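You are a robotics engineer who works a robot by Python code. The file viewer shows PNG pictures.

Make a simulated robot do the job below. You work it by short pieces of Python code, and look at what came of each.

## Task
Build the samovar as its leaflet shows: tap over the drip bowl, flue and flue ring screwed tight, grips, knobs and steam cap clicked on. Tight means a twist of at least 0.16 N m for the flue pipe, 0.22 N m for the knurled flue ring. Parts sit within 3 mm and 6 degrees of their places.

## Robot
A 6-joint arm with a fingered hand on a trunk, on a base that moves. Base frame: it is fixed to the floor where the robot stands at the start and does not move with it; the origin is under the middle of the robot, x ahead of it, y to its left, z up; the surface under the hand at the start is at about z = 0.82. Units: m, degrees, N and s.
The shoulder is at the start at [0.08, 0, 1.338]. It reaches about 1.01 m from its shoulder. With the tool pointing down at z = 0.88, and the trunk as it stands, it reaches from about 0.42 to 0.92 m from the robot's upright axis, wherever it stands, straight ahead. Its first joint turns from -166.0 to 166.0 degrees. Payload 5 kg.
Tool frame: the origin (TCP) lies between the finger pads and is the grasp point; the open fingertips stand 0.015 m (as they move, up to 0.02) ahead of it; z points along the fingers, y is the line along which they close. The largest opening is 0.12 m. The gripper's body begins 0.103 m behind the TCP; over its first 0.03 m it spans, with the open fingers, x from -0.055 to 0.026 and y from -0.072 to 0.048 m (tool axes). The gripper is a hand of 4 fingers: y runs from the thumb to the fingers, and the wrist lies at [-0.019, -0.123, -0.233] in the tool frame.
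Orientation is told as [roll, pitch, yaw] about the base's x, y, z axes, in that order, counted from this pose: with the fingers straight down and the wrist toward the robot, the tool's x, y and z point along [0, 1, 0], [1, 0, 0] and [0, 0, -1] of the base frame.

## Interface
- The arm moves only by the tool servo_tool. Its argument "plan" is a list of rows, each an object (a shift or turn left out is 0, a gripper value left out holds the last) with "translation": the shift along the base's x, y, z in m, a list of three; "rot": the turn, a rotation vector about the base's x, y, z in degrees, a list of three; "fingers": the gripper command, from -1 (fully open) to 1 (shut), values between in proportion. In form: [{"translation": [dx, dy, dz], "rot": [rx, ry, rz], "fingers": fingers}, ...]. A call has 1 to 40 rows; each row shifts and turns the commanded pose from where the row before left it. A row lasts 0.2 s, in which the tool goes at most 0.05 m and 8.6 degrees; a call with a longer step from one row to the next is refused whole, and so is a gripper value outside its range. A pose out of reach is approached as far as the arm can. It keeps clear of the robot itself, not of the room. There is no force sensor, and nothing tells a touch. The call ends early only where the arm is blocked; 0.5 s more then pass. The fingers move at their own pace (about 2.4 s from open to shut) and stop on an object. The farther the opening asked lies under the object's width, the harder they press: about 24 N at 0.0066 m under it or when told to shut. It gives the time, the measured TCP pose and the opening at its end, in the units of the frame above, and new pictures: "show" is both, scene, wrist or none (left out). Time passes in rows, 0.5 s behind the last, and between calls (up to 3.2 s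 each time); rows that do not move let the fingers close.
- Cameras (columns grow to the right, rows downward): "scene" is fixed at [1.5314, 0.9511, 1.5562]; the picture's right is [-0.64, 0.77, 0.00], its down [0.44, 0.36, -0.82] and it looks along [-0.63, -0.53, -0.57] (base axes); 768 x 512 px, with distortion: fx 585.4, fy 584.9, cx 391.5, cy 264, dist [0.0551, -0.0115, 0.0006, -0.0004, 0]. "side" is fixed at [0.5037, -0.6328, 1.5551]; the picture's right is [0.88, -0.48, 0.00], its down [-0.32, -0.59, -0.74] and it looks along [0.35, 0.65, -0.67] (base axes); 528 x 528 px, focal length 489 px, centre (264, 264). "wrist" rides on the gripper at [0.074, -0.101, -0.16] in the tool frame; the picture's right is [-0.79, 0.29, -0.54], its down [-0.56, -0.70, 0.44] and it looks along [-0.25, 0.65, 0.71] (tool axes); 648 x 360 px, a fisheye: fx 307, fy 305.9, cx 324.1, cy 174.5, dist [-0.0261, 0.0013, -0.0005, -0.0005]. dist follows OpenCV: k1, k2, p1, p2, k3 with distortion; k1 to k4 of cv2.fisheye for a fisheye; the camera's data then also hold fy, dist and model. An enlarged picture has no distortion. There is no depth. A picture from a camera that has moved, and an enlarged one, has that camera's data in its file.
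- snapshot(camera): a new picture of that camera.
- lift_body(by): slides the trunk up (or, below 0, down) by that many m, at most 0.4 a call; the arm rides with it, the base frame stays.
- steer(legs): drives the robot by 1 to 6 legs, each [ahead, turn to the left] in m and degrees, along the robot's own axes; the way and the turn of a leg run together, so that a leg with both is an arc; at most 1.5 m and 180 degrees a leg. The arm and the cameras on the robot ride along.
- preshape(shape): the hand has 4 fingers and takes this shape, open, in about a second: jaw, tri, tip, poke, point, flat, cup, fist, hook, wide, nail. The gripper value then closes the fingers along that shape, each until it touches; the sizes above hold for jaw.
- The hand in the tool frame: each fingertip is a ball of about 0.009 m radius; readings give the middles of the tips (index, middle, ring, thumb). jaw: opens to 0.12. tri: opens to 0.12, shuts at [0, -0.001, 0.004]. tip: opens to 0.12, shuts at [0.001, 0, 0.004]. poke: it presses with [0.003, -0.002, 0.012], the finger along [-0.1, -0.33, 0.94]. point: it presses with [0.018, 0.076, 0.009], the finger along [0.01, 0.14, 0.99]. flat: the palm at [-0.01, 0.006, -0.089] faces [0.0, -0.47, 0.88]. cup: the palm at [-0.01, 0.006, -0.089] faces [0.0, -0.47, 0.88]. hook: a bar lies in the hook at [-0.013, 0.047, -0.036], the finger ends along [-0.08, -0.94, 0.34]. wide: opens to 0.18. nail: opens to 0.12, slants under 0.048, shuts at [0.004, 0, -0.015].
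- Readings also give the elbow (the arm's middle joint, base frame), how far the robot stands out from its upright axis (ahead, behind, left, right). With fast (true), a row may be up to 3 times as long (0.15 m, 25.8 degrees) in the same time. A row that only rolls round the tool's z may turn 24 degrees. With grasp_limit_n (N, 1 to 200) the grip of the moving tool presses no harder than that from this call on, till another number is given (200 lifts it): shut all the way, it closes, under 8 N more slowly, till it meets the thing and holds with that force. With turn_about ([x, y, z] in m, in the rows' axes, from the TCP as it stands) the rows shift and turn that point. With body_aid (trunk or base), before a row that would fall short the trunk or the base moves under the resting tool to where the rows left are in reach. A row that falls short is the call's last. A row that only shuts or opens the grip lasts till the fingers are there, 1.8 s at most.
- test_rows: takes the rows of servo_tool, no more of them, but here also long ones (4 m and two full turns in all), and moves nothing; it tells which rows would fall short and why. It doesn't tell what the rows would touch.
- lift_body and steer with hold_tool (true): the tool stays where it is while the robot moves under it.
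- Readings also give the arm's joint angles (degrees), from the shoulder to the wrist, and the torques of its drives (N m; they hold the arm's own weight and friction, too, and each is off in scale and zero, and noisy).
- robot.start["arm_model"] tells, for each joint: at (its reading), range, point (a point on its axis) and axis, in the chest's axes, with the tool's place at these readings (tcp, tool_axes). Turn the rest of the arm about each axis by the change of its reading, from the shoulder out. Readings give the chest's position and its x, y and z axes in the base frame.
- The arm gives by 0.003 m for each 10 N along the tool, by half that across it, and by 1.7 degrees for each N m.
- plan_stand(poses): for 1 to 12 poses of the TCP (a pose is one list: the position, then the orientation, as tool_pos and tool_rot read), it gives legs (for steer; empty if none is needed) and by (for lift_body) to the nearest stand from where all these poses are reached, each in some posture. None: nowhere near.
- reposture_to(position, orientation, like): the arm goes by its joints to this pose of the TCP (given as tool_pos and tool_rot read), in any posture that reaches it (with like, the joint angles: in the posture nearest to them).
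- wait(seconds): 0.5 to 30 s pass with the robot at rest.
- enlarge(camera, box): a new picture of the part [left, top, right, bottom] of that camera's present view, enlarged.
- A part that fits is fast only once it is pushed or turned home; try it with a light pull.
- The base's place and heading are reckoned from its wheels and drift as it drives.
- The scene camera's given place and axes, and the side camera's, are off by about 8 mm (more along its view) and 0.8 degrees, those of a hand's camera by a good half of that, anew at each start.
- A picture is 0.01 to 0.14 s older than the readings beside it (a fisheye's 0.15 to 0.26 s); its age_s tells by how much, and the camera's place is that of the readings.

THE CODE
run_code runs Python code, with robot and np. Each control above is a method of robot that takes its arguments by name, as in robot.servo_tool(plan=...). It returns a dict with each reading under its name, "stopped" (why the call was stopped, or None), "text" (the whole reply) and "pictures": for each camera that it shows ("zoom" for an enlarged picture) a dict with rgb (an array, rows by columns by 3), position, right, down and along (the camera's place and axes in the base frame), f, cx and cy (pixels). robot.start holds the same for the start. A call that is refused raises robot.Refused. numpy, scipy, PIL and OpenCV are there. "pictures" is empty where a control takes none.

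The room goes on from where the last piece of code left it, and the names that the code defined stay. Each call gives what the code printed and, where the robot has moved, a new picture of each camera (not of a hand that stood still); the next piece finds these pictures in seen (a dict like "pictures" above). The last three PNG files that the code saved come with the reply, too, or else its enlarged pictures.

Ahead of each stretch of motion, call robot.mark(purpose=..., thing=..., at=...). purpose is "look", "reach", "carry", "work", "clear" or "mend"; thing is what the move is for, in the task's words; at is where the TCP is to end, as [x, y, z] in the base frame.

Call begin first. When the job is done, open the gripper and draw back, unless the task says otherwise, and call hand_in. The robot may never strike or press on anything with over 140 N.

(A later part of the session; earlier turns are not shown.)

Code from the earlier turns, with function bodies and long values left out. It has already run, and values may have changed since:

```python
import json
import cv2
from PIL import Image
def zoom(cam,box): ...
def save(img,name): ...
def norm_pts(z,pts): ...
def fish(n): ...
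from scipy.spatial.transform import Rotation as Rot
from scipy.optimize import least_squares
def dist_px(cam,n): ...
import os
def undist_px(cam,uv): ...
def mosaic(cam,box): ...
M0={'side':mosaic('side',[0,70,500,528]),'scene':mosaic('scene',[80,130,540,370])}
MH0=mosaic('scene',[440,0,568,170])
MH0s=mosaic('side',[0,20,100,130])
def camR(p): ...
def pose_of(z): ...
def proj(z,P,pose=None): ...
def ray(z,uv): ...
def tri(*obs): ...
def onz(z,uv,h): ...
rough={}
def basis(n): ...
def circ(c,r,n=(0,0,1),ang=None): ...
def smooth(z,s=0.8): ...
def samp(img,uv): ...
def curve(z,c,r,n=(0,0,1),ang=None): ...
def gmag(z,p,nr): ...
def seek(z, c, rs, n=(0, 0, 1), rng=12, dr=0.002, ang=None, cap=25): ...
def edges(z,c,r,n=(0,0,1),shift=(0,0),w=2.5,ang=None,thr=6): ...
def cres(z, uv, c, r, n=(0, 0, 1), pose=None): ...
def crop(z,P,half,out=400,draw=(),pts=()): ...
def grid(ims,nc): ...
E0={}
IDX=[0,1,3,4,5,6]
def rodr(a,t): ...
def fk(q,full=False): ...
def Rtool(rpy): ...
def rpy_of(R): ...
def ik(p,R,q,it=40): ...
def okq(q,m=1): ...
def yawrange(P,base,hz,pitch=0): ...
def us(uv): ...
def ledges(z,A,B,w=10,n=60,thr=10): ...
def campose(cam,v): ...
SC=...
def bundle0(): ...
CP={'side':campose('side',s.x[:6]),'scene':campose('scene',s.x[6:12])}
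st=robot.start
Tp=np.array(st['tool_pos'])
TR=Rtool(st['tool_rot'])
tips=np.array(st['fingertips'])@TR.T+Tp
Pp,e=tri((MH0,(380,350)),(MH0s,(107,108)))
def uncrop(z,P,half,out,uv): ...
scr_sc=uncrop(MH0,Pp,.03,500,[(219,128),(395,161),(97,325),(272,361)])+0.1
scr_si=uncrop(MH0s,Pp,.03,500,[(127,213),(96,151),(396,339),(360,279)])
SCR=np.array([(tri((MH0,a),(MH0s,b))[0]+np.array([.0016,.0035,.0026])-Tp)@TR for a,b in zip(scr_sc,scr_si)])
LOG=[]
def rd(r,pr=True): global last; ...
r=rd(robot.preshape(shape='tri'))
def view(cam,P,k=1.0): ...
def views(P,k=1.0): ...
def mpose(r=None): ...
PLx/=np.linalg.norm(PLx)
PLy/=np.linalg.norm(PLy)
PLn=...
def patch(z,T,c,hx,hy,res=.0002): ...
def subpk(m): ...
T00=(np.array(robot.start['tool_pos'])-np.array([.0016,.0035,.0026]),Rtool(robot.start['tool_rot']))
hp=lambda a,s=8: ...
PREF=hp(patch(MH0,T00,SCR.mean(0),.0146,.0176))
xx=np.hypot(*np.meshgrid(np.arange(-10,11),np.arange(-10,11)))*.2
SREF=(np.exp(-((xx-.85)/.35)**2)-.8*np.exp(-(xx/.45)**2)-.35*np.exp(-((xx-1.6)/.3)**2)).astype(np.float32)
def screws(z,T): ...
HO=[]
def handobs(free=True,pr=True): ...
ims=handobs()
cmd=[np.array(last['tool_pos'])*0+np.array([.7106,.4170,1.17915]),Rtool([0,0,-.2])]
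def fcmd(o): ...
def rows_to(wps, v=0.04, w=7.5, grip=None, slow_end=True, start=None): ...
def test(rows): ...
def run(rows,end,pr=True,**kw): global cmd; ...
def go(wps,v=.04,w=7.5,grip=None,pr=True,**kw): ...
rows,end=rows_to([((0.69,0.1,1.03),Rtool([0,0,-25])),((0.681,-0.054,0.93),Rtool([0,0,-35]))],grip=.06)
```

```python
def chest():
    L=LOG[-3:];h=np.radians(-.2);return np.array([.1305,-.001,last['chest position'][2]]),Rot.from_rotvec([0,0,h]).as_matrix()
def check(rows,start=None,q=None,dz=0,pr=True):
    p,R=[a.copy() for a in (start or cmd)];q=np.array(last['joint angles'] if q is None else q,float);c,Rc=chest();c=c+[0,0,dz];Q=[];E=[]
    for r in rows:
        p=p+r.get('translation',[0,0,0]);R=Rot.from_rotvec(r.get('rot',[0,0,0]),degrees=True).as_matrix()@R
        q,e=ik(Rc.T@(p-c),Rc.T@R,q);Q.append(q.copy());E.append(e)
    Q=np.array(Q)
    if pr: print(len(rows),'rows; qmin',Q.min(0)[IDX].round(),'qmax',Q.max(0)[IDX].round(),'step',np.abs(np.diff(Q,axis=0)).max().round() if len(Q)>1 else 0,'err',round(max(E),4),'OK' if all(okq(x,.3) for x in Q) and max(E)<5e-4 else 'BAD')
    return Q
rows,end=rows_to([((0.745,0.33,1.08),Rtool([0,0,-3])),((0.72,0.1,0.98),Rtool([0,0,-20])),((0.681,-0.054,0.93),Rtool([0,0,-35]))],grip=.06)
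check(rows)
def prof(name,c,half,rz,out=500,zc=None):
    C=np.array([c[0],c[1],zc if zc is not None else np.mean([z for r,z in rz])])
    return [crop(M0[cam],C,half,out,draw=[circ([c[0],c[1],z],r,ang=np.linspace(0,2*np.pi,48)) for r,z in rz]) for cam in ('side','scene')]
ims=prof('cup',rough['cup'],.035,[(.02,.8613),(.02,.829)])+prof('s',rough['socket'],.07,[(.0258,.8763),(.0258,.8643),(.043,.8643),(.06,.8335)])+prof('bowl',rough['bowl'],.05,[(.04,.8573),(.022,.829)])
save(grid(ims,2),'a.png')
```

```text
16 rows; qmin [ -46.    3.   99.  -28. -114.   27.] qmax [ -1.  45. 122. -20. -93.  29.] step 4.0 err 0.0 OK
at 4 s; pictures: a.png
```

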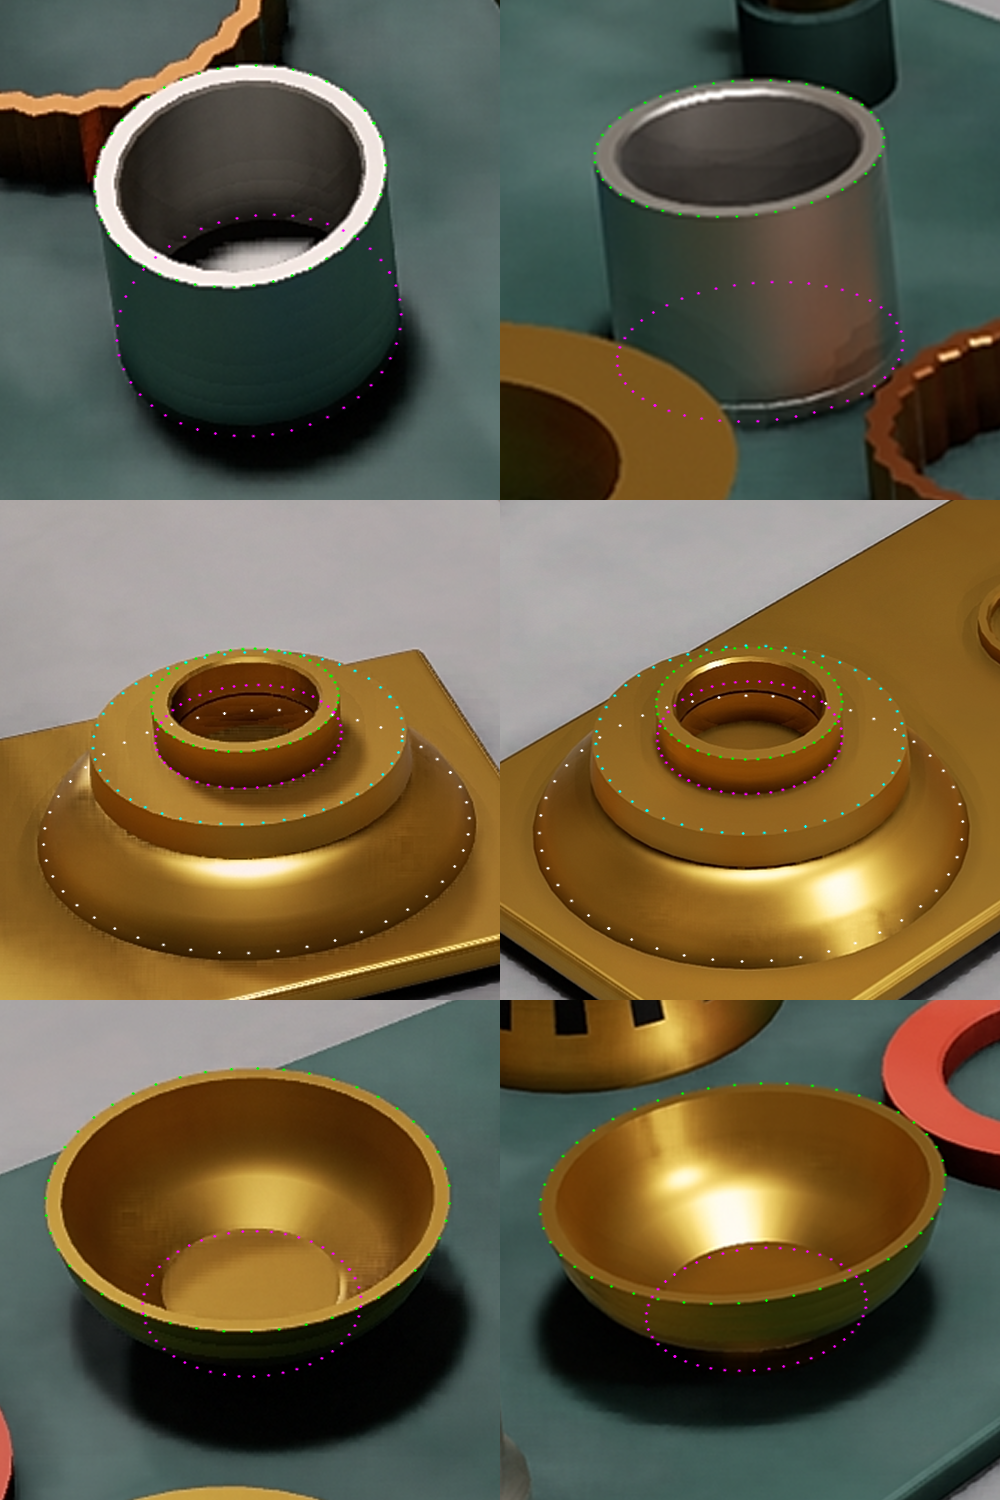

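```python
robot.mark(purpose='reach',thing='ash cup',at=[0.681,-0.054,0.86])
rows,end=rows_to([((0.745,0.35,1.09),Rtool([0,0,-6])),((0.745,0.25,1.02),Rtool([0,0,-25]))],grip=.064)
check(rows);run(rows,end);ims=handobs()
rows,end=rows_to([((0.70,0.03,0.96),Rtool([0,0,-33])),((0.681,-0.054,0.915),Rtool([0,0,-35]))],grip=.064)
check(rows);run(rows,end);ims+=handobs()
save(grid(ims,4),'a.png')
```

```text
8 rows; qmin [ -46.   27.   99.  -33. -114.   28.] qmax [ -35.   45.  103.  -27. -107.   43.] step 4.0 err 0.0 OK
t 6.4 pos [0.7432, 0.2492, 1.019] rot [0.0, -0.1, -25.0] open 0.0628 stop None 
 q [-34.6, 26.8, 0.0, 103.7, -32.8, -106.5, 43.0] tau [-0.15, 28.92, 0.57, 7.42, -0.89, 0.96, 0.15] chest [0.1296, 0.0005, 1.407] 
 tips [[0.0101, 0.0411, 0.005], [-0.0111, 0.0412, 0.0049], [-0.032, -0.0085, -0.0644], [-0.0004, -0.0415, 0.004]]
 meas-cmd mm [-1.8 -0.8 -1. ] deg [-0.04 -0.09 -0.  ] 
 hand side cos 0.42 m 0.4 3 off mm [-0.27  3.84]
 hand scene cos 0.5 m 0.59 0 off mm None
10 rows; qmin [ -33.    2.  105.  -33. -107.   29.] qmax [ -1.  25. 121. -20. -90.  43.] step 5.0 err 0.0 OK
t 8.9 pos [0.6792, -0.0544, 0.9151] rot [0.1, 0.2, -35.0] open 0.0633 stop None 
 q [-0.2, 1.6, 0.0, 120.3, -20.2, -90.4, 29.2] tau [-0.49, 15.31, 0.46, 8.2, -0.78, 1.02, 0.12] chest [0.1297, 0.0005, 1.407] 
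 tips [[0.0101, 0.0411, 0.005], [-0.0111, 0.0412, 0.0049], [-0.032, -0.0085, -0.0644], [-0.0004, -0.0415, 0.004]]
 meas-cmd mm [-1.8 -0.4  0.1] deg [ 0.2   0.11 -0.  ] 
 hand side cos 0.67 m 0.5 4 off mm [1.9  4.02]
 hand scene cos 0.34 m 0.45 0 off mm None
at 9 s; pictures: scene, wrist, side, a.png
```

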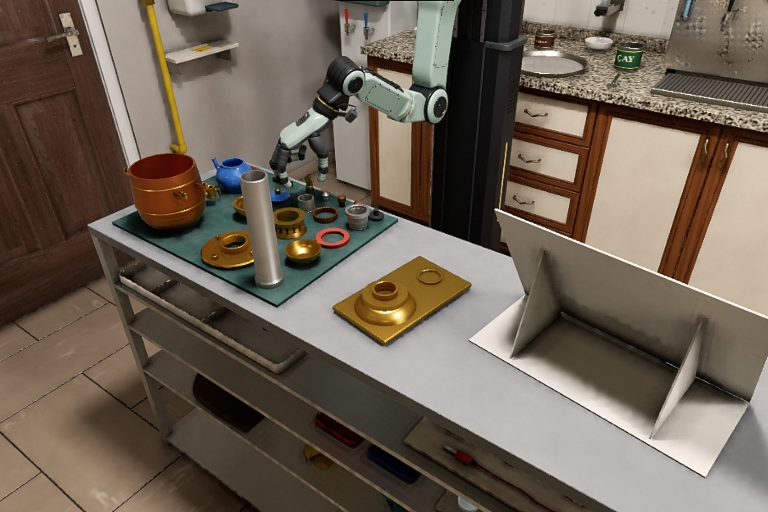

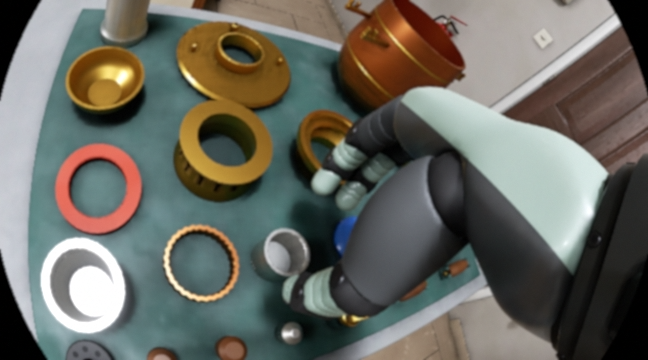

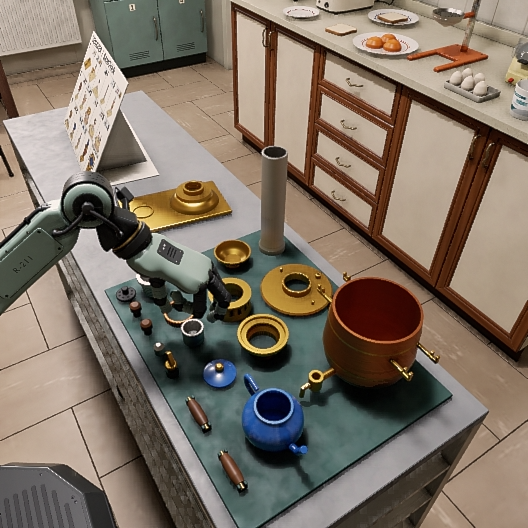

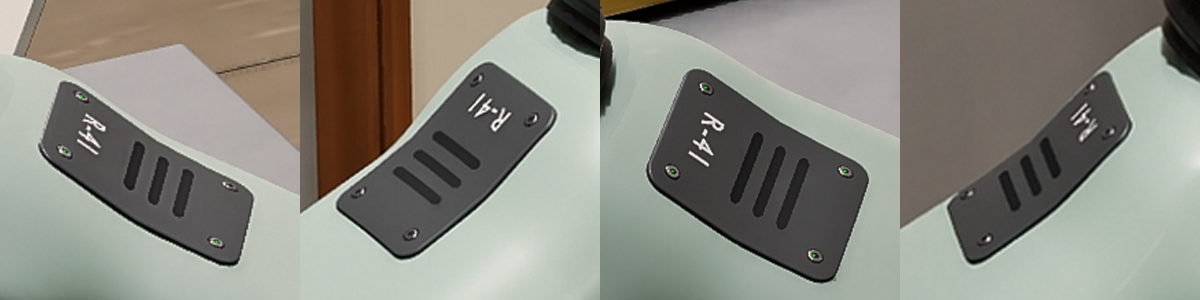

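```python
fs=sorted(os.listdir('pics'),key=lambda s:int(s.split('_')[0]) if s[0].isdigit() else -1);print(fs[-14:])
im=Image.open('pics/'+[f for f in fs if 'zoom' in f][-1]);print(im.info)
```

```text
['106_zoom.png', '106_zoom.json', '107_zoom.json', '107_zoom.png', '109_zoom.json', '109_zoom.png', '110_zoom.png', '110_zoom.json', '111_side.png', '111_wrist.json', '111_wrist.png', '111_scene.json', '111_scene.png', '111_side.json']
Traceback (most recent call last):
  File "code19", line 3, in <module>
    im=Image.open('pics/'+[f for f in fs if 'zoom' in f][-1]);print(im.info)
PIL.UnidentifiedImageError: cannot identify image file 'pics/110_zoom.json'
at 9 s; pictures: none, as the robot has not moved
```

```python
print([f for f in fs if f.endswith('png')][-9:]);print(open('pics/110_zoom.json').read())
def loadz(n,cam):
    j=json.load(open(f'pics/{n}_zoom.json'));return dict(cam=cam,rgb=np.array(Image.open(f'pics/{n}_zoom.png').convert('RGB')),f=j['f'],cx=j['cx'],cy=j['cy'])
print(last.keys())
```

```text
['104_side.png', '104_wrist.png', '106_zoom.png', '107_zoom.png', '109_zoom.png', '110_zoom.png', '111_side.png', '111_wrist.png', '111_scene.png']
{"position": [1.5314, 0.9511, 1.5562], "right": [-0.6389, 0.7693, 0.0], "down": [0.4366, 0.3626, -0.8233], "along": [-0.6334, -0.526, -0.5675], "f": 3530.4, "cx": 914.8, "cy": 1141.7, "age_s": 0.047}
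dict_keys(['stopped', 'text', 't', 'tool_pos', 'tool_rot', 'opening', 'shape', 'fingertips', 'joint angles', 'joint torques', 'elbow', "joints allow a turn about the tool's z of", 'trunk travel left (down, up)', 'robot x, y, heading', 'stands out', 'chest position', 'chest axes', 'pictures'])
at 9 s; pictures: none, as the robot has not moved
```

```python
print(last["joints allow a turn about the tool's z of"])
HO[1]['z']=[loadz(106,'side'),loadz(107,'scene')];HO[2]['z']=[loadz(109,'side'),loadz(110,'scene')]
cand=[f for f in fs if f.endswith('zoom.png')][-5];print(cand);HO[0]['z']=[loadz(cand.split('_')[0],'scene')]
def fpatch(z,T,F,hx,hy,d=(0,0),res=.0002):
    X,Y=np.meshgrid(np.arange(-hx,hx+res/2,res)+d[0],np.arange(-hy,hy+res/2,res)+d[1])
    ey=PLy*np.cos(F['a'])+PLn*np.sin(F['a'])
    P=(F['c']+X[...,None]*PLx+Y[...,None]*ey)@T[1].T+T[0]
    return samp(z['rgb'].astype(np.float32),proj(z,P)).mean(-1).astype(np.float32)
FT=[dict(c=SCR.mean(0)-.0125*PLy,a=0.,h=(.008,.0036)),dict(c=SCR.mean(0)+.0035*PLy,a=0.,h=(.0105,.007))]
def fmatch(z,T,F,ref,m=.008,d=(0,0)):
    o,s=subpk(cv2.matchTemplate(fpatch(z,T,F,F['h'][0]+m,F['h'][1]+m,d),ref,cv2.TM_CCOEFF_NORMED));return o*.0002+d,s
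for F in FT:
    res=[]
    for a in np.radians(np.arange(-24,25,2)):
        F['a']=a;ref=fpatch(MH0,T00,F,*F['h'])
        res.append((np.mean([fmatch(z,h['T'],F,ref)[1] for h in HO for z in h['z']]),a))
    s_,F['a']=max(res);F['ref']=fpatch(MH0,T00,F,*F['h']);print(s_,np.degrees(F['a']),[round(float(fmatch(z,h['T'],F,F['ref'])[1]),2) for h in HO for z in h['z']])
def fobs(z,T,m=.008):
    out={}
    for k,F in enumerate(FT):
        o,s=fmatch(z,T,F,F['ref'],m)
        if s>.6:
            ey=PLy*np.cos(F['a'])+PLn*np.sin(F['a']);out[k]=proj(z,T[1]@(F['c']+o[0]*PLx+o[1]*ey)+T[0])
    return out
for h in HO:
    h['obs']=[(z['cam'],k,(u-[z['cx'],z['cy']])/z['f']) for z in h['z'] for k,u in fobs(z,h['T']).items()]
    print(len(h['obs']))
# wrist camera
w=robot.snapshot(camera='wrist')['pictures']['wrist'];T=mpose()
WC0=((np.array(w['position'])-T[0])@T[1],T[1].T@camR(w));print(WC0)
w0=robot.start['pictures']['wrist'];print((np.array(w0['position'])-Tp)@TR,TR.T@camR(w0))
WC=WC0
def wpose(T,W=None):
    W=W or WC;return T[0]+T[1]@W[0],T[1]@W[1]
def wview(P,half,T=None):
    T=T or mpose();c,R=wpose(T);q=(np.array(P)-c)@R;u=fish(q[:2]/q[2]);h=max(20,half/np.linalg.norm(q)*307*1.15)
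    b=[max(0,u[0]-h),max(0,u[1]-h),min(648,u[0]+h),min(360,u[1]+h)]
    z=zoom('wrist',b);z['cam']='wrist';z['T']=T;z['pose']=(c,R);return z
WO=[];ims=[]
for n in ('strainer','gasket','bowl','collar','cup'):
    z=wview(rough[n],SC[n][0]*1.15);P=rough[n]+[.002,.003,-.001]
    z2=dict(z,rgb=cv2.resize(z['rgb'],None,fx=.5,fy=.5,interpolation=cv2.INTER_AREA),f=z['f']/2,cx=z['cx']/2,cy=z['cy']/2)
    sh,rr,sc_=seek(z2,P,SC[n],rng=24,dr=0.0005,cap=15);E=[edges(z2,P,r,shift=sh,w=3) for r in rr];print(n,sh,rr,sc_)
    WO.append(dict(h=len(HO)-1,n=n,z=z2,E=E));ims.append(crop(z2,P,SC[n][0]*1.8,300,pts=np.vstack(E)))
save(grid(ims,5),'a.png')
```

```text
[50.0, -110.0]
102_zoom.png
0.8826865 -6.000000000000001 [0.98, 0.83, 0.92, 0.9, 0.77]
0.883863 2.0 [0.99, 0.81, 0.91, 0.86, 0.86]
2
4
4
(array([ 0.0741, -0.1002, -0.1596]), array([[-0.7887, -0.56  , -0.2536],
       [ 0.2873, -0.7005,  0.6532],
       [-0.5435,  0.4423,  0.7134]]))
[ 0.0734 -0.1007 -0.1587] [[-0.7902 -0.5588 -0.2516]
 [ 0.2882 -0.7012  0.6521]
 [-0.5408  0.4428  0.7151]]
strainer [ 2. -4.] [np.float64(0.029427370230837396), np.float64(0.02296258570347697)] 14.67833
gasket [ 5. -6.] [np.float64(0.03856361513450789), np.float64(0.026884977329802766)] 15.0
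bowl [ 7. -3.] [np.float64(0.03945527557158097), np.float64(0.03636864324395639)] 14.920179
collar [ 6. -5.] [np.float64(0.041746066252239956), np.float64(0.026115834625417816)] 14.838419
cup [ 7. -9.] [np.float64(0.01977133632200072), np.float64(0.01734318484453653)] 14.305965
at 9 s; pictures: a.png
```

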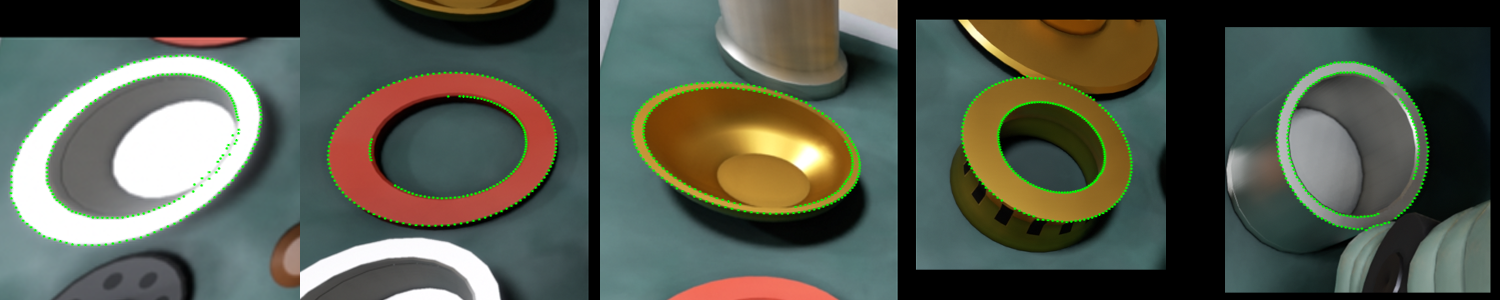

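```python
WC0=(np.array([.0739,-.1005,-.1593]),camR(dict(right=[-.7895,.2878,-.5421],down=[-.5594,-.7008,.4425],along=[-.2526,.6527,.7142])))
FT0=[F['c'].copy() for F in FT];FTC=[F['c'].copy() for F in FT]
TO=[]   # fingertip silhouettes: (pose index, picture, tip in tool frame, edge points)
rob=lambda d,s,k:np.sign(d)*np.sqrt(np.log1p((d/s)**2))*k
def bundle(pr=True):
    global CP,WC,FTC,BX
    x0=[0]*18+[0]*6+[0.009];ix={}
    for n,rs in SC.items(): ix[n]=len(x0);x0+=list(rough[n])+list(rs)
    ih=len(x0);x0+=[0]*6*len(HO);x0=np.array(x0,float)
    if 'BX' in globals(): x0[:25]=BX[:25]
    def unpack(x):
        ps={'side':campose('side',x[:6]),'scene':campose('scene',x[6:12])}
        W=(WC0[0]+WC0[1]@x[12:15],WC0[1]@Rot.from_rotvec(x[15:18]).as_matrix())
        D=x[ih:].reshape(-1,6);Rs=Rot.from_rotvec(D[:,3:]).as_matrix()
        Ts=[(h['T'][0]+D[i,:3],Rs[i]@h['T'][1]) for i,h in enumerate(HO)]
        return ps,W,Ts,[FT0[0]+x[18:21],FT0[1]+x[21:24]]
    def f(x,parts=False):
        ps,W,Ts,fc=unpack(x)
        r=[x[:12]/np.array([.006,.006,.012,.01,.01,.01]*2),x[12:18]/np.array([.003,.003,.006,.006,.006,.006]),x[18:24]/.002,[(x[24]-.009)/.0003],(x[ih:].reshape(-1,6)/np.array([.0005]*3+[.0013]*3)).ravel()]
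        for n,rs in SC.items():
            i=ix[n]
            for cam in ps:
                for k in range(len(rs)):
                    r.append(rob(cres(M0[cam],E0[n,cam][k][::3],x[i:i+3],x[i+3+k],pose=ps[cam]),.5,.6))
        rw=[]
        for o in WO:
            i=ix[o['n']]
            for k,E in enumerate(o['E']): rw.append(cres(o['z'],E[::3],x[i:i+3],x[i+3+k],pose=wpose(Ts[o['h']],W)))
        r+=[rob(d,.7,.4) for d in rw];rh=[]
        for h,T in zip(HO,Ts):
            for cam,k,n in h['obs']:
                c,R=ps[cam];q=(T[1]@fc[k]+T[0]-c)@R;rh.append((q[:2]/q[2]-n)*q[2])
        r.append(np.ravel(rh)/.0002);rt=[]
        for hi,z,tip,E in TO:
            T=Ts[hi];c,R=wpose(T,W) if z['cam']=='wrist' else ps[z['cam']];q=(T[1]@tip+T[0]-c)@R
            d=np.c_[(E-[z['cx'],z['cy']])/z['f'],np.ones(len(E))];d/=np.linalg.norm(d,axis=1)[:,None]
            rt.append(np.linalg.norm(np.cross(d,q),axis=1)-x[24]);r.append(rob(rt[-1],.0005,2/np.sqrt(len(E))))
        if parts: return rw,rh,rt
        return np.concatenate(r)
    s=least_squares(f,x0,x_scale=1e-3,max_nfev=30);x=BX=s.x;CP,WC,Ts,FTC=unpack(x);rw,rh,rt=f(x,True)
    for h,T in zip(HO,Ts): h['Tf']=T
    for n,rs in SC.items(): i=ix[n];rough[n]=x[i:i+3].copy();SC[n]=list(x[i+3:i+3+len(rs)])
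    cov=np.sqrt(np.diag(np.linalg.inv(s.jac.T@s.jac)))
    if pr:
        for i,nm in ((0,'side'),(6,'scene'),(12,'wrist')): print(nm,np.round(x[i:i+3]*1e3,1),np.round(np.degrees(x[i+3:i+6]),2))
        print('feat',np.round(x[18:24]*1e3,1),'tipr',round(x[24],4),'hand rms mm',np.round(np.std(rh)*1e3,2),'wrist px',np.round(np.median(np.abs(np.concatenate(rw))),2),'tips mm',[round(float(np.median(np.abs(a)))*1e3,2) for a in rt])
        print('pose corr mm',np.round(x[ih:].reshape(-1,6)[-6:,:3]*1e3,1).tolist())
        for n in ('cup','socket','body','flue'): print(n,rough[n],np.round(SC[n],4),'sd',np.round(cov[ix[n]:ix[n]+3]*1e3,1))
bundle()
def ballpts(z,P,r=.009,n=40):
    c,R=pose_of(z);return circ(P,r,P-c,np.linspace(0,2*np.pi,n))
T=HO[-1]['Tf'];tips=np.array(last['fingertips'])@T[1].T+T[0];TZ=views(T[0]);ims=[]
WZ=[wview(tips[0],.03,T),wview(tips[3],.03,T)]
for z in TZ: ims+=[crop(z,tips[k],.025,300,draw=[ballpts(z,p) for p in tips]) for k in (0,3)]
ims+=[crop(z,tips[k],.025,300,draw=[ballpts(z,p) for p in tips]) for z,k in zip(WZ,(0,3))]
save(grid(ims,3),'a.png')
```

```text
side [-6.  -2.6  6.8] [-0.05  0.96 -0.33]
scene [-5.4 -1.5 -6.4] [-0.11 -0.34  0.25]
wrist [ 3.1  1.9 -3.3] [ 0.13 -0.5  -0.13]
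feat [ 0.9  0.2  0.3  0.6 -0.8  0.6] tipr 0.009 hand rms mm 0.09 wrist px 0.21 tips mm []
pose corr mm [[-0.0, -0.1, 0.3], [-0.1, -0.2, 0.2], [0.1, 0.2, -0.5]]
cup [ 0.6796 -0.0528  0.864 ] [0.02   0.0171] sd [1.2 1.3 1.4]
socket [0.8179 0.4023 0.8681] [0.0372] sd [11.1  9.7  2.2]
body [ 0.9248 -0.2507  0.9799] [0.0717 0.0676] sd [1.6 1.6 1.4]
flue [0.9424 0.1251 1.0695] [0.028] sd [1.7 3.4 1.4]
at 9 s; pictures: a.png
```

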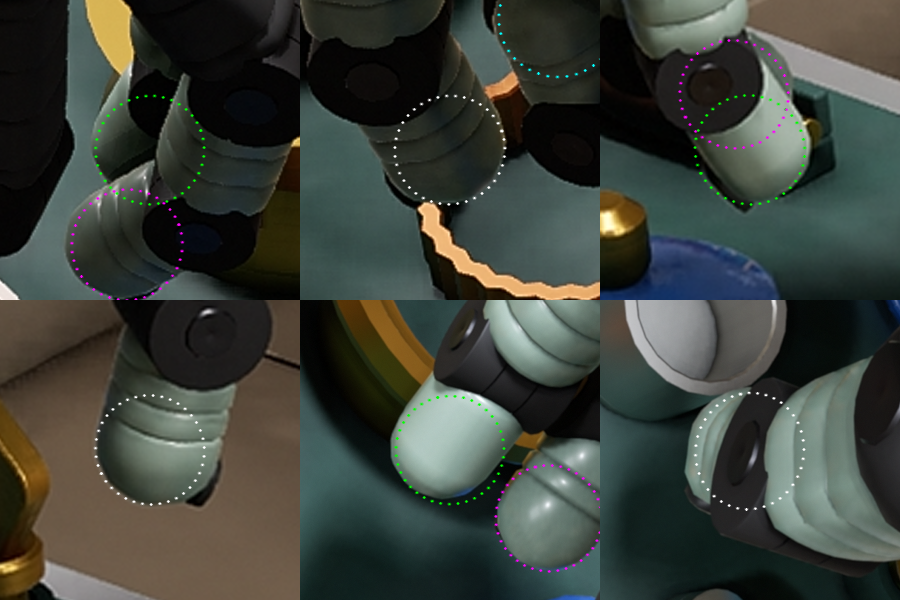

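```python
rough['socket']=np.array([.853,.358,.878]);SC['socket']=[.0258];rough['flue']=np.array([.9405,.112,1.0735]);SC['flue']=[.0223]
for n in ('socket','flue'):
    s=least_squares(lambda x:np.concatenate([cres(M0[c],E0[n,c][0],x[:3],x[3]) for c in CP]),np.r_[rough[n],SC[n]],x_scale=1e-3);rough[n]=s.x[:3];SC[n]=[s.x[3]];print(s.x,np.std(s.fun))
def tipedges(z,P,a0,a1,r=.009):
    # arc given in picture angles (0 = right, 90 = down)
    c,R=pose_of(z);n=(P-c)/np.linalg.norm(P-c);ang=np.linspace(0,2*np.pi,72,endpoint=False);d=proj(z,circ(P,r,n,ang))-proj(z,P)
    a=(np.degrees(np.arctan2(d[:,1],d[:,0]))-a0)%360;pxmm=np.linalg.norm(d,axis=1).mean()/9
    return edges(z,P,r,n,w=1.5*pxmm,ang=ang[a<(a1-a0)],thr=2)
tf=np.array(last['fingertips']);hi=len(HO)-1
for z,k,a0,a1 in ((TZ[0],1,120,210),(TZ[0],3,-20,80),(TZ[1],0,-20,80),(TZ[1],3,90,200),(WZ[0],0,100,210),(WZ[0],1,70,210)):
    TO.append((hi,z,tf[k],tipedges(z,tips[k],a0,a1)))
print([len(t[3]) for t in TO]);bundle()
for n in SC: print(n,rough[n],np.round(SC[n],4))
```

```text
[0.8547 0.3566 0.8788 0.0258] 0.23941945594380076
[0.9404 0.1106 1.0736 0.0222] 0.19588503952021974
[18, 19, 19, 22, 22, 28]
side [-5.6 -1.5  6.8] [-0.04  0.96 -0.32]
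scene [-6.1 -1.  -6. ] [-0.11 -0.33  0.25]
wrist [ 3.2  2.3 -2.4] [ 0.14 -0.5  -0.11]
feat [ 0.5  0.7  1.   0.2 -0.3  1.3] tipr 0.0092 hand rms mm 0.09 wrist px 0.22 tips mm [0.33, 0.21, 0.21, 0.06, 0.54, 0.43]
pose corr mm [[-0.1, -0.1, 0.4], [-0.1, -0.1, 0.2], [0.1, 0.2, -0.6]]
cup [ 0.6797 -0.0535  0.8632] [0.02   0.0171] sd [0.5 0.5 0.5]
socket [0.8549 0.356  0.8781] [0.0258] sd [0.8 0.6 0.5]
body [ 0.925  -0.2514  0.9791] [0.0717 0.0676] sd [0.8 0.9 0.5]
flue [0.9407 0.1099 1.0729] [0.0222] sd [0.7 0.6 0.5]
strainer [0.6584 0.1031 0.8751] [0.0299 0.0232]
gasket [0.7413 0.0985 0.8382] [0.039  0.0273]
bowl [0.8407 0.1081 0.8591] [0.0399 0.0368]
collar [ 0.7767 -0.0112  0.8691] [0.0419 0.0265]
cup [ 0.6797 -0.0535  0.8632] [0.02   0.0171]
body [ 0.925  -0.2514  0.9791] [0.0717 0.0676]
teapot [ 0.7171 -0.2854  0.9032] [0.0299 0.0263]
flue [0.9407 0.1099 1.0729] [0.0222]
socket [0.8549 0.356  0.8781] [0.0258]
at 9 s; pictures: none, as the robot has not moved
```

```python
cmd[0]=cmd[0]+[-.0018,-.0005,-.0006]
for h in HO[1:]: h['cmd']=(h['cmd'][0]+[-.0018,-.0005,-.0006],h['cmd'][1])
def shut(N,rows=1):
    return run([{'fingers':1.0}]*rows,cmd,grasp_limit_n=N)
R=Rtool([0,0,-35]);G=rough['cup']+[0,0,0]-R@np.array([-.0005,.001,0])
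go([(G+[0,0,.015],R),(G,R)],v=.02,pr=False)
shut(10)
zs=views(rough['cup']);T=mpose()
save(grid([crop(z,rough['cup'],.05,450,draw=[circ(rough['cup'],.02)[::3]]) for z in zs],2),'a.png')
```

```text
meas-cmd mm [2.9 1.  0.1] deg [ 0.06  0.08 -0.  ] 
t 11.7 pos [0.6822, -0.0514, 0.8635] rot [0.0, 0.1, -35.0] open 0.0324 stop None 
 q [-0.7, -0.8, 0.0, 113.9, -20.7, -82.2, 32.7] tau [-0.45, 14.65, 0.82, 9.32, -0.83, 1.06, 0.14] chest [0.1298, 0.0002, 1.4069] 
 tips [[0.0114, 0.0244, 0.0044], [-0.0108, 0.0239, 0.0054], [-0.0317, -0.0082, -0.0674], [0.0002, -0.027, 0.0034]]
 meas-cmd mm [3.  1.1 0.3] deg [ 0.06  0.08 -0.  ]
at 12 s; pictures: scene, wrist, side, a.png
```

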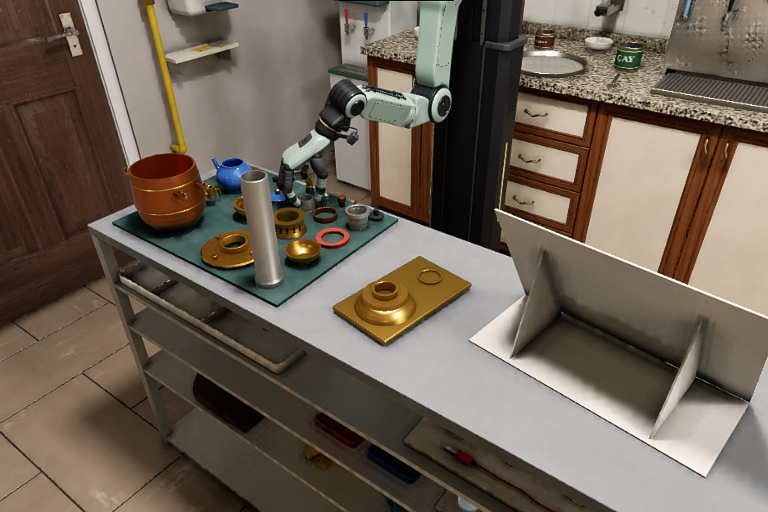

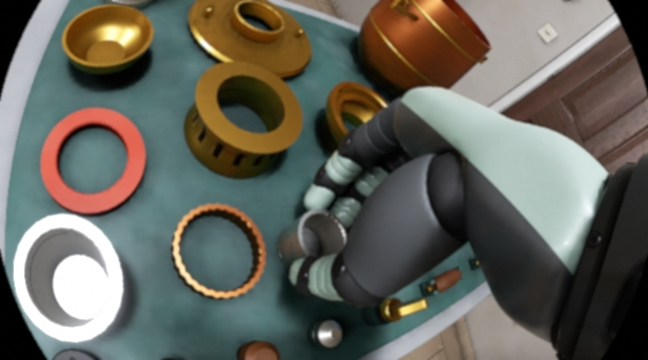

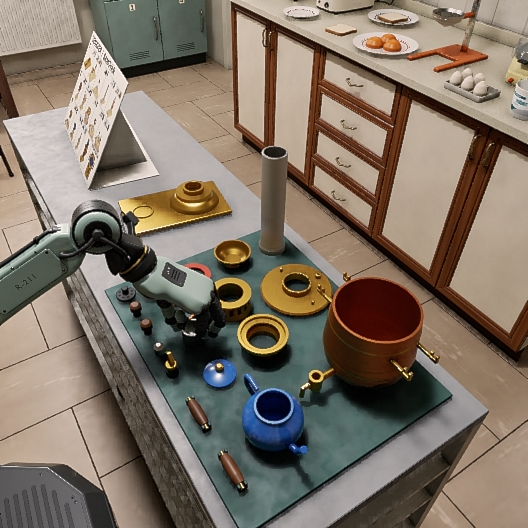

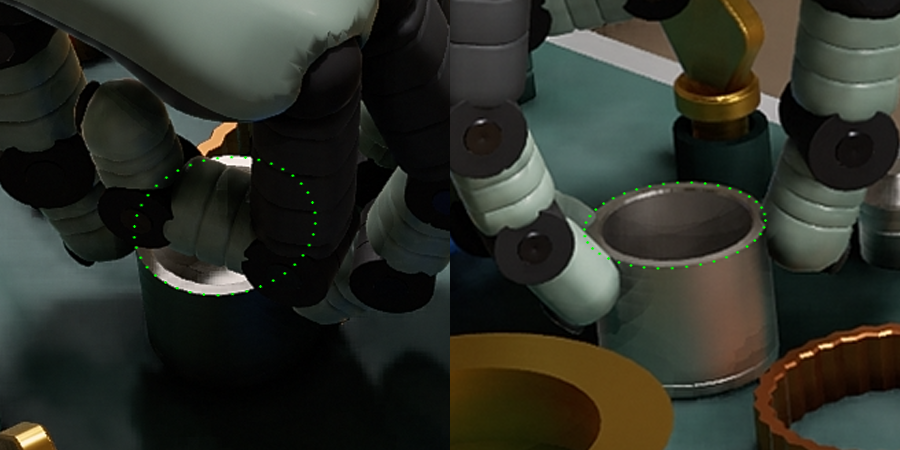

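```python
def handobs(pr=True,keep=True,cams=('side','scene')):
    T=mpose();P=T[1]@SCR.mean(0)+T[0];rec=dict(T=T,cmd=(cmd[0].copy(),cmd[1].copy()),q=last['joint angles'],chest=last['chest position'],obs=[],z=[])
    A=np.zeros((3,3));b=np.zeros(3)
    for cam in cams:
        vd=CP[cam][0]-P
        if (T[1]@PLn)@vd/np.linalg.norm(vd)<.22: continue
        z=view(cam,P);rec['z'].append(z)
        for k,u in fobs(z,T).items():
            rec['obs'].append((cam,k,(u-[z['cx'],z['cy']])/z['f']));c,d=ray(z,u);M=np.eye(3)-np.outer(d,d);A+=M;b+=M@(c-(T[1]@FTC[k]+T[0]))
    rec['off']=np.linalg.solve(A+1e-3*np.eye(3),b)
    if pr: print(' hand seen',[(o[0],o[1]) for o in rec['obs']],'seen-read mm',np.round(rec['off']*1e3,1),'seen-cmd',np.round((rec['off']+T[0]-cmd[0])*1e3,1))
    if keep: HO.append(rec)
    return rec
h=handobs()
c,Rc=chest()
for L in LOG:
    p,Rr=fk(L['joint angles']);print(L['t'],np.round((Rc@p+c-np.array(L['tool_pos']))*1e3,1),L['robot x, y, heading'],L['chest position'],L['chest axes'][0])
```

```text
hand seen [('side', 0), ('side', 1), ('scene', 0), ('scene', 1)] seen-read mm [-1.1 -0.3 -0.1] seen-cmd [1.9 0.8 0.2]
1.9 [ 2.7 -1.8 69.1] [0.1305, -0.001, -0.3] [0.1288, 0.0008, 1.3378] [1.0, -0.0032, 0.0009]
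3.4 [-0.  -1.2 -0.2] [0.1305, -0.001, -0.3] [0.1301, 0.0006, 1.4069] [1.0, -0.0032, -0.0003]
4.3 [ 0.6 -1.4  1. ] [0.1305, -0.001, -0.3] [0.1296, 0.0003, 1.407] [1.0, -0.0032, 0.0]
6.4 [ 1.2 -1.7  0.7] [0.1305, -0.001, -0.3] [0.1296, 0.0005, 1.407] [1.0, -0.0031, 0.0001]
8.9 [ 1.3 -1.5 -0.6] [0.1305, -0.001, -0.3] [0.1297, 0.0005, 1.407] [1.0, -0.0031, 0.0]
10.0 [ 0.3 -2.3 -0. ] [0.1305, -0.001, -0.3] [0.1296, 0.0002, 1.407] [1.0, -0.0032, 0.0001]
11.7 [ 0.5 -1.5  0.5] [0.1305, -0.001, -0.3] [0.1298, 0.0002, 1.4069] [1.0, -0.0032, -0.0001]
at 12 s; pictures: 127_zoom.png, 128_zoom.png
```

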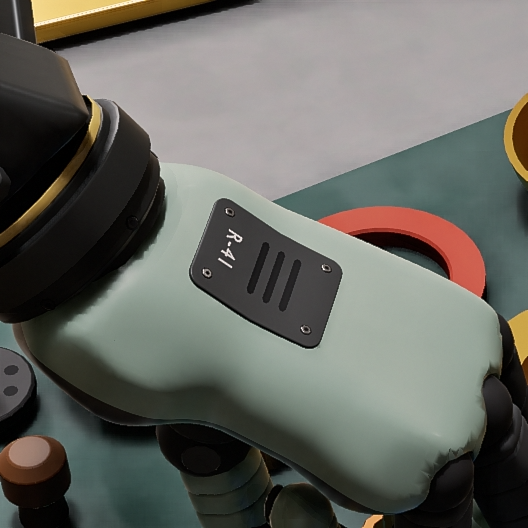

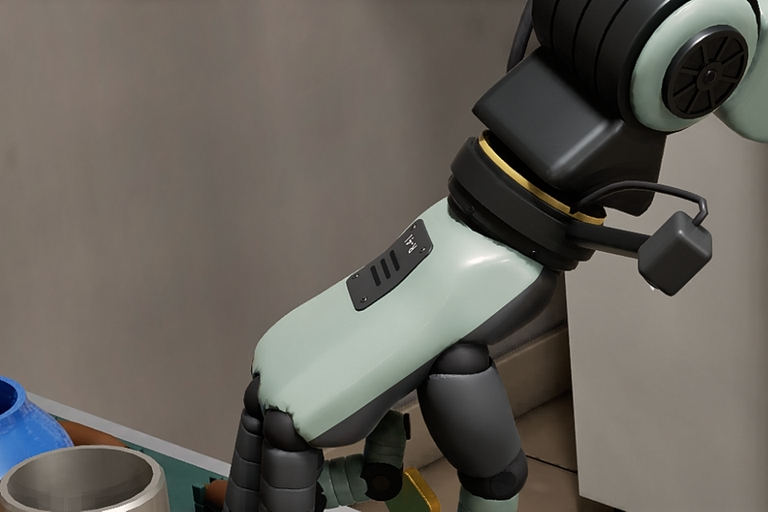

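```python
def inhand(C,T=None):
    T=T or cmd;return (np.array(C)-T[0])@T[1]
def fitc(zs,c0,rings,n=(0,0,1),tilt=False,rng=14,fixz=False,free_r=False,pr=True,ws=(3,2)):
    # rings: list of (radius, height along the axis[, (picture arcs)]); returns centre, axis, edge points
    c=np.array(c0,float);n=np.array(n,float);a,b,_=basis(n);n0=n.copy();dr=np.zeros(len(rings))
    def arcs(z,rg,c):
        ang=np.linspace(0,2*np.pi,120,endpoint=False)
        if len(rg)>2:
            v=pose_of(z)[0]-c;az=np.arctan2(v@b,v@a);cs=np.cos(ang-az)
            ang=ang[cs>-.05] if rg[2]=='near' else ang[cs<.05]
        return ang
    shs=[]
    for z in zs:
        if rng==0: shs.append((0,0));continue
        sh=np.stack(np.meshgrid(np.arange(-rng,rng+.1,1),np.arange(-rng,rng+.1,1)),-1).reshape(-1,2);tot=0
        for rg in rings:
            p,nr=curve(z,c+n*rg[1],rg[0],n,arcs(z,rg,c));tot=tot+np.minimum(gmag(z,p[None]+sh[:,None],nr[None]),20).sum(1)
        shs.append(sh[tot.argmax()])
    for it,w in enumerate(ws):
        E=[[edges(z,c+n*rg[1],rg[0]+dr[k],n,shift=shs[i] if it==0 else (0,0),w=w,ang=arcs(z,rg,c),thr=4) for k,rg in enumerate(rings)] for i,z in enumerate(zs)]
        def f(x):
            nn=n0+a*x[3]+b*x[4];nn/=np.linalg.norm(nn)
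            r=[cres(z,e,x[:3]+nn*rg[1],rg[0]+x[5+k],nn) for z,Ez in zip(zs,E) for k,(rg,e) in enumerate(zip(rings,Ez)) if len(e)]
            return np.concatenate(r+[x[3:5]*(10 if tilt else 1e5),x[5:]*(100 if free_r else 1e6),[(x[2]-c0[2])*(1e6 if fixz else 30)]])
        x0=np.r_[c,n@a,n@b,dr]
        x0=least_squares(f,x0,x_scale=1e-3,loss='soft_l1',f_scale=1.).x if it==0 else x0
        s=least_squares(f,x0,x_scale=1e-3,loss='cauchy',f_scale=.4)
        c=s.x[:3];n=n0+a*s.x[3]+b*s.x[4];n/=np.linalg.norm(n);dr=s.x[5:]
    if pr: print(' fit',c,'tilt deg',np.round(np.degrees(n[:2]),2),'r',np.round([rg[0] for rg in rings]+dr,4),'inl',[int(sum((np.abs(cres(z,e,c+n*rg[1],rg[0]+d,n))<.6).sum() for rg,e,d in zip(rings,Ez,dr) if len(e))) for z,Ez in zip(zs,E)])
    return c,n,[[circ(c+n*rg[1],rg[0]+d,n)[::3] for rg,d in zip(rings,dr)]][0]
def half(z,s=.5): return {**{k:v for k,v in z.items() if k!='sm'},**dict(rgb=cv2.resize(z['rgb'],None,fx=s,fy=s,interpolation=cv2.INTER_AREA),f=z['f']*s,cx=z['cx']*s,cy=z['cy']*s)}
def show(zs,P,h,draw=(),out=400,name='a.png',nc=None): save(grid([crop(z,P,h,out,draw=draw) for z in zs],nc or len(zs)),name)
off=inhand(rough['cup'],(cmd[0]+[.0012,.0005,0],cmd[1]));print(off)
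S=rough['socket'].copy()
robot.mark(purpose='carry',thing='ash cup',at=[float(S[0]),float(S[1]),0.892])
R=Rtool([0,0,-35]);H=S+[0,0,.038]-R@off
rows,end=rows_to([(cmd[0]+[0,0,.04],None),(cmd[0]+[.02,.05,.085],None),(H+[-.015,-.04,.04],None),(H+[0,0,.018],None),(H,R)])
check(rows);run(rows,end);handobs()
zs=views(S+[0,0,.02]);c,n,D=fitc(zs,cmd[0]+R@off,[(.02,0),(.0171,0)],tilt=True)
print('offset to socket mm',(c-S)*1e3)
show(zs,S+[0,0,.018],.05,D+[circ(c-n*.032,.02,n)[::3],circ(S,.0258)[::3]],500)
```

```text
[-0.0016  0.0003  0.    ]
15 rows; qmin [-38.  -1.  44. -35. -99.  31.] qmax [ -1.  49. 120. -21. -82.  74.] step 13.0 err 0.0 OK
t 15.2 pos [0.8568, 0.3548, 0.9193] rot [-0.1, 0.1, -35.1] open 0.0317 stop None 
 q [-37.7, 49.3, 0.0, 44.4, -35.3, -82.8, 73.8] tau [-0.19, 38.54, 0.81, 8.37, -1.44, 0.49, 0.06] chest [0.1293, 0.0003, 1.4071] 
 tips [[0.0109, 0.023, 0.0051], [-0.0108, 0.0239, 0.0054], [-0.0342, -0.0058, -0.0779], [0.0009, -0.0269, 0.0039]]
 meas-cmd mm [ 1.2 -2.7  3.2] deg [-0.02  0.14 -0.1 ] 
 hand seen [('side', 0), ('side', 1), ('scene', 0), ('scene', 1)] seen-read mm [-1.1  0.7  1. ] seen-cmd [ 0.1 -2.   4.2]
 fit [0.8547 0.3543 0.9204] tilt deg [1.05 0.08] r [0.02   0.0171] inl [136, 133]
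offset to socket mm [-0.2548 -1.7246 42.3839]
at 15 s; pictures: scene, wrist, side, a.png
```

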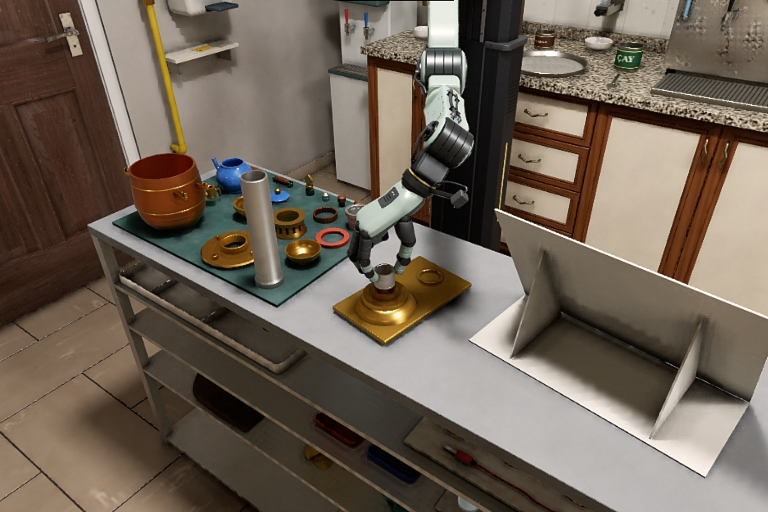

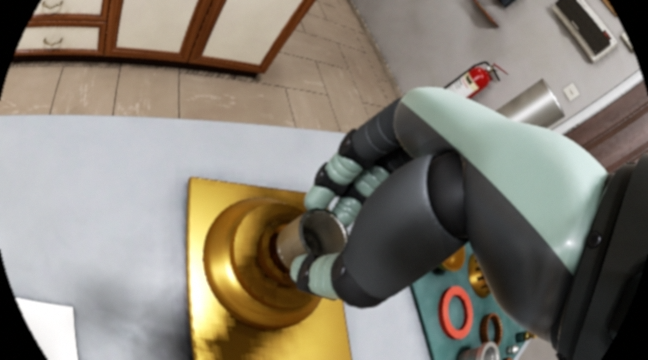

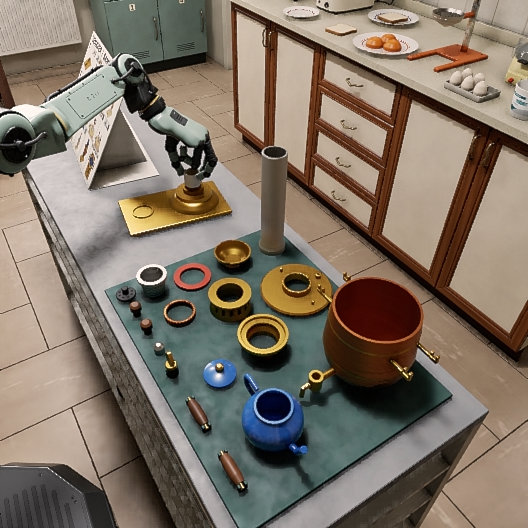

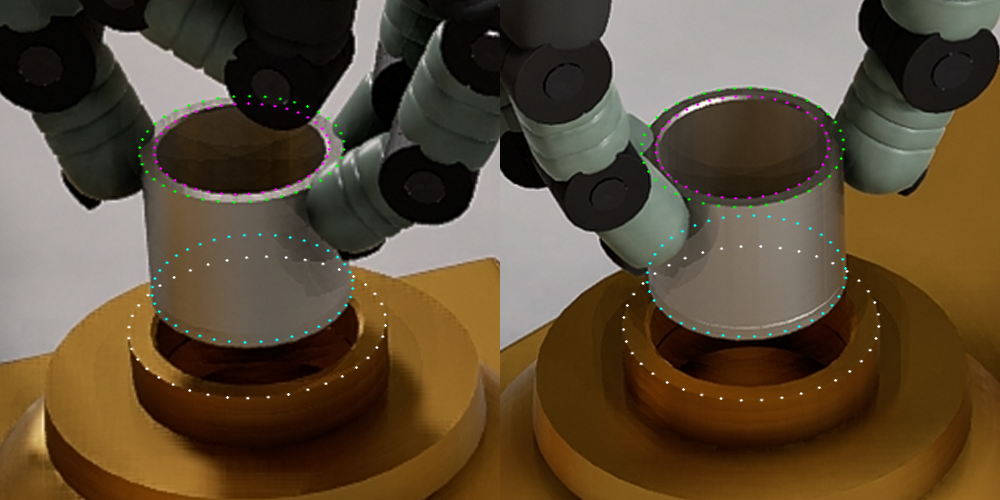

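```python
def sync(off=None):
    global cmd
    T=mpose();cmd=[T[0]+(HO[-1]['off'] if off is None else off),cmd[1]]
def rel(*ds,v=.02,rot=None,**kw):
    p=cmd[0].copy();wps=[]
    for d in ds:
        p=p+np.array(d);wps.append((p.copy(),None if rot is None else Rot.from_rotvec(rot,degrees=True).as_matrix()@cmd[1]))
    return go(wps,v=v,**kw)
sync()
rel([.0006,.0017,-.005],[0,0,-.0245],v=.008)
zs=views(S+[0,0,.01]);c,n,D=fitc(zs,S+[0,0,.013],[(.02,0),(.0171,0)],tilt=True)
print('offset to socket mm',(c-S)*1e3)
show(zs,S+[0,0,.01],.05,D,400)
```

```text
t 16.5 pos [0.8575, 0.358, 0.8915] rot [-0.1, -0.2, -35.2] open 0.0321 stop None 
 q [-37.9, 51.2, 0.0, 35.5, -36.4, -77.2, 78.1] tau [-2.17, 35.13, 1.13, 6.84, -0.27, 0.51, 0.22] chest [0.1285, -0.002, 1.4066] 
 tips [[0.0109, 0.023, 0.0051], [-0.0107, 0.0238, 0.0041], [-0.0342, -0.0058, -0.0779], [0.0009, -0.0269, 0.0039]]
 meas-cmd mm [1.2 0.8 0.7] deg [-0.2  -0.11 -0.2 ] 
 fit [0.8561 0.3571 0.8925] tilt deg [-0.23  1.56] r [0.02   0.0171] inl [130, 133]
offset to socket mm [ 1.1871  1.1178 14.399 ]
at 17 s; pictures: scene, wrist, side, a.png
```

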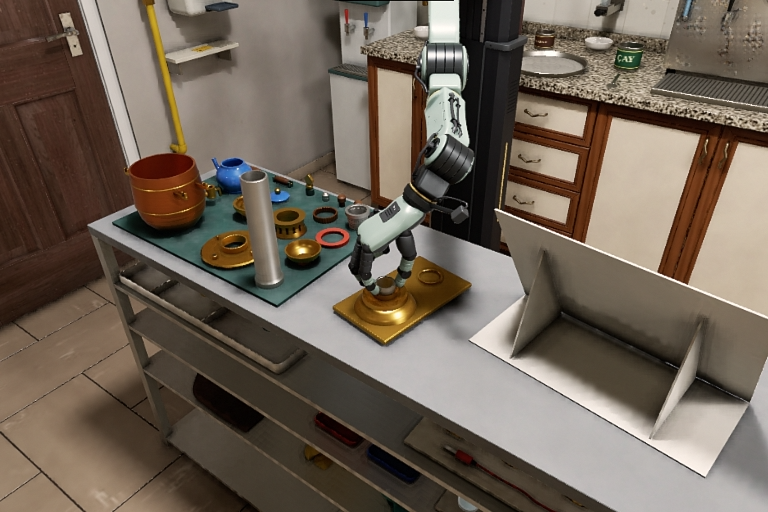

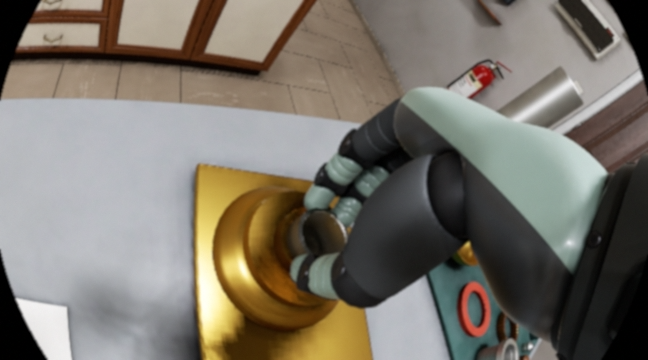

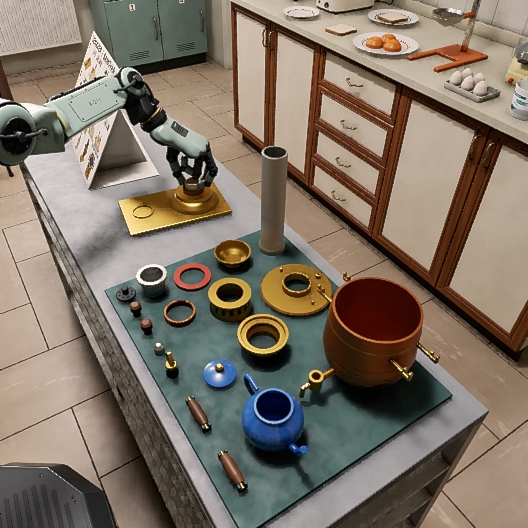

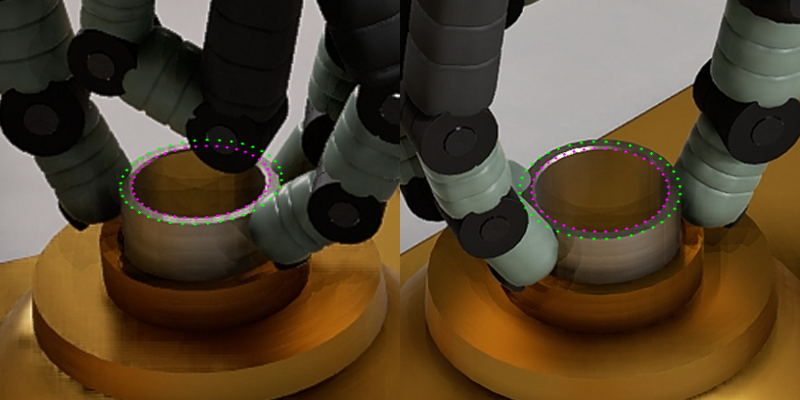

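```python
sync(np.zeros(3))
robot.mark(purpose='clear',thing='ash cup',at=[float(S[0]),float(S[1])-.02,0.95])
rows,end=rows_to([(cmd[0]+[0,0,.012],None),(cmd[0]+[-.005,-.02,.06],None)],v=.03,grip=.095)
run([{'fingers':fcmd(.06)}]+rows,end)
zs=views(S+[0,0,.0]);c,n,D=fitc(zs,S+[0,0,.012],[(.02,0),(.0171,0)],tilt=True)
print('offset to socket mm',(c-S)*1e3)
c2,n,D2=fitc(zs,S,[(.0258,0,'near'),(.0435,-.012,'near')],rng=4,free_r=True)
c3,n,D3=fitc([M0['side'],M0['scene']],S,[(.0258,0,'near'),(.0435,-.012,'near')],rng=4,free_r=True)
show(zs,S+[0,0,.0],.05,D+D2,400)
```

```text
t 18.9 pos [0.8497, 0.339, 0.9483] rot [0.0, 0.1, -35.1] open 0.0961 stop None 
 q [-36.8, 45.7, 0.0, 56.2, -34.8, -88.9, 68.3] tau [0.29, 38.65, 0.76, 7.93, -1.44, 0.46, -0.01] chest [0.1296, 0.0007, 1.4058] 
 tips [[0.0107, 0.0556, 0.0048], [-0.011, 0.056, 0.005], [-0.0327, -0.0076, -0.0652], [-0.0004, -0.0577, 0.004]]
 meas-cmd mm [-2.8  1.  -3.2] deg [ 0.06  0.08 -0.1 ] 
 fit [0.8551 0.3567 0.8901] tilt deg [-0.15  0.09] r [0.02   0.0171] inl [177, 155]
offset to socket mm [ 0.1241  0.7061 12.0031]
 fit [0.855  0.3561 0.8781] tilt deg [0. 0.] r [0.0259 0.0439] inl [101, 113]
 fit [0.8549 0.356  0.8781] tilt deg [0. 0.] r [0.0258 0.0438] inl [117, 119]
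at 19 s; pictures: scene, wrist, side, a.png
```

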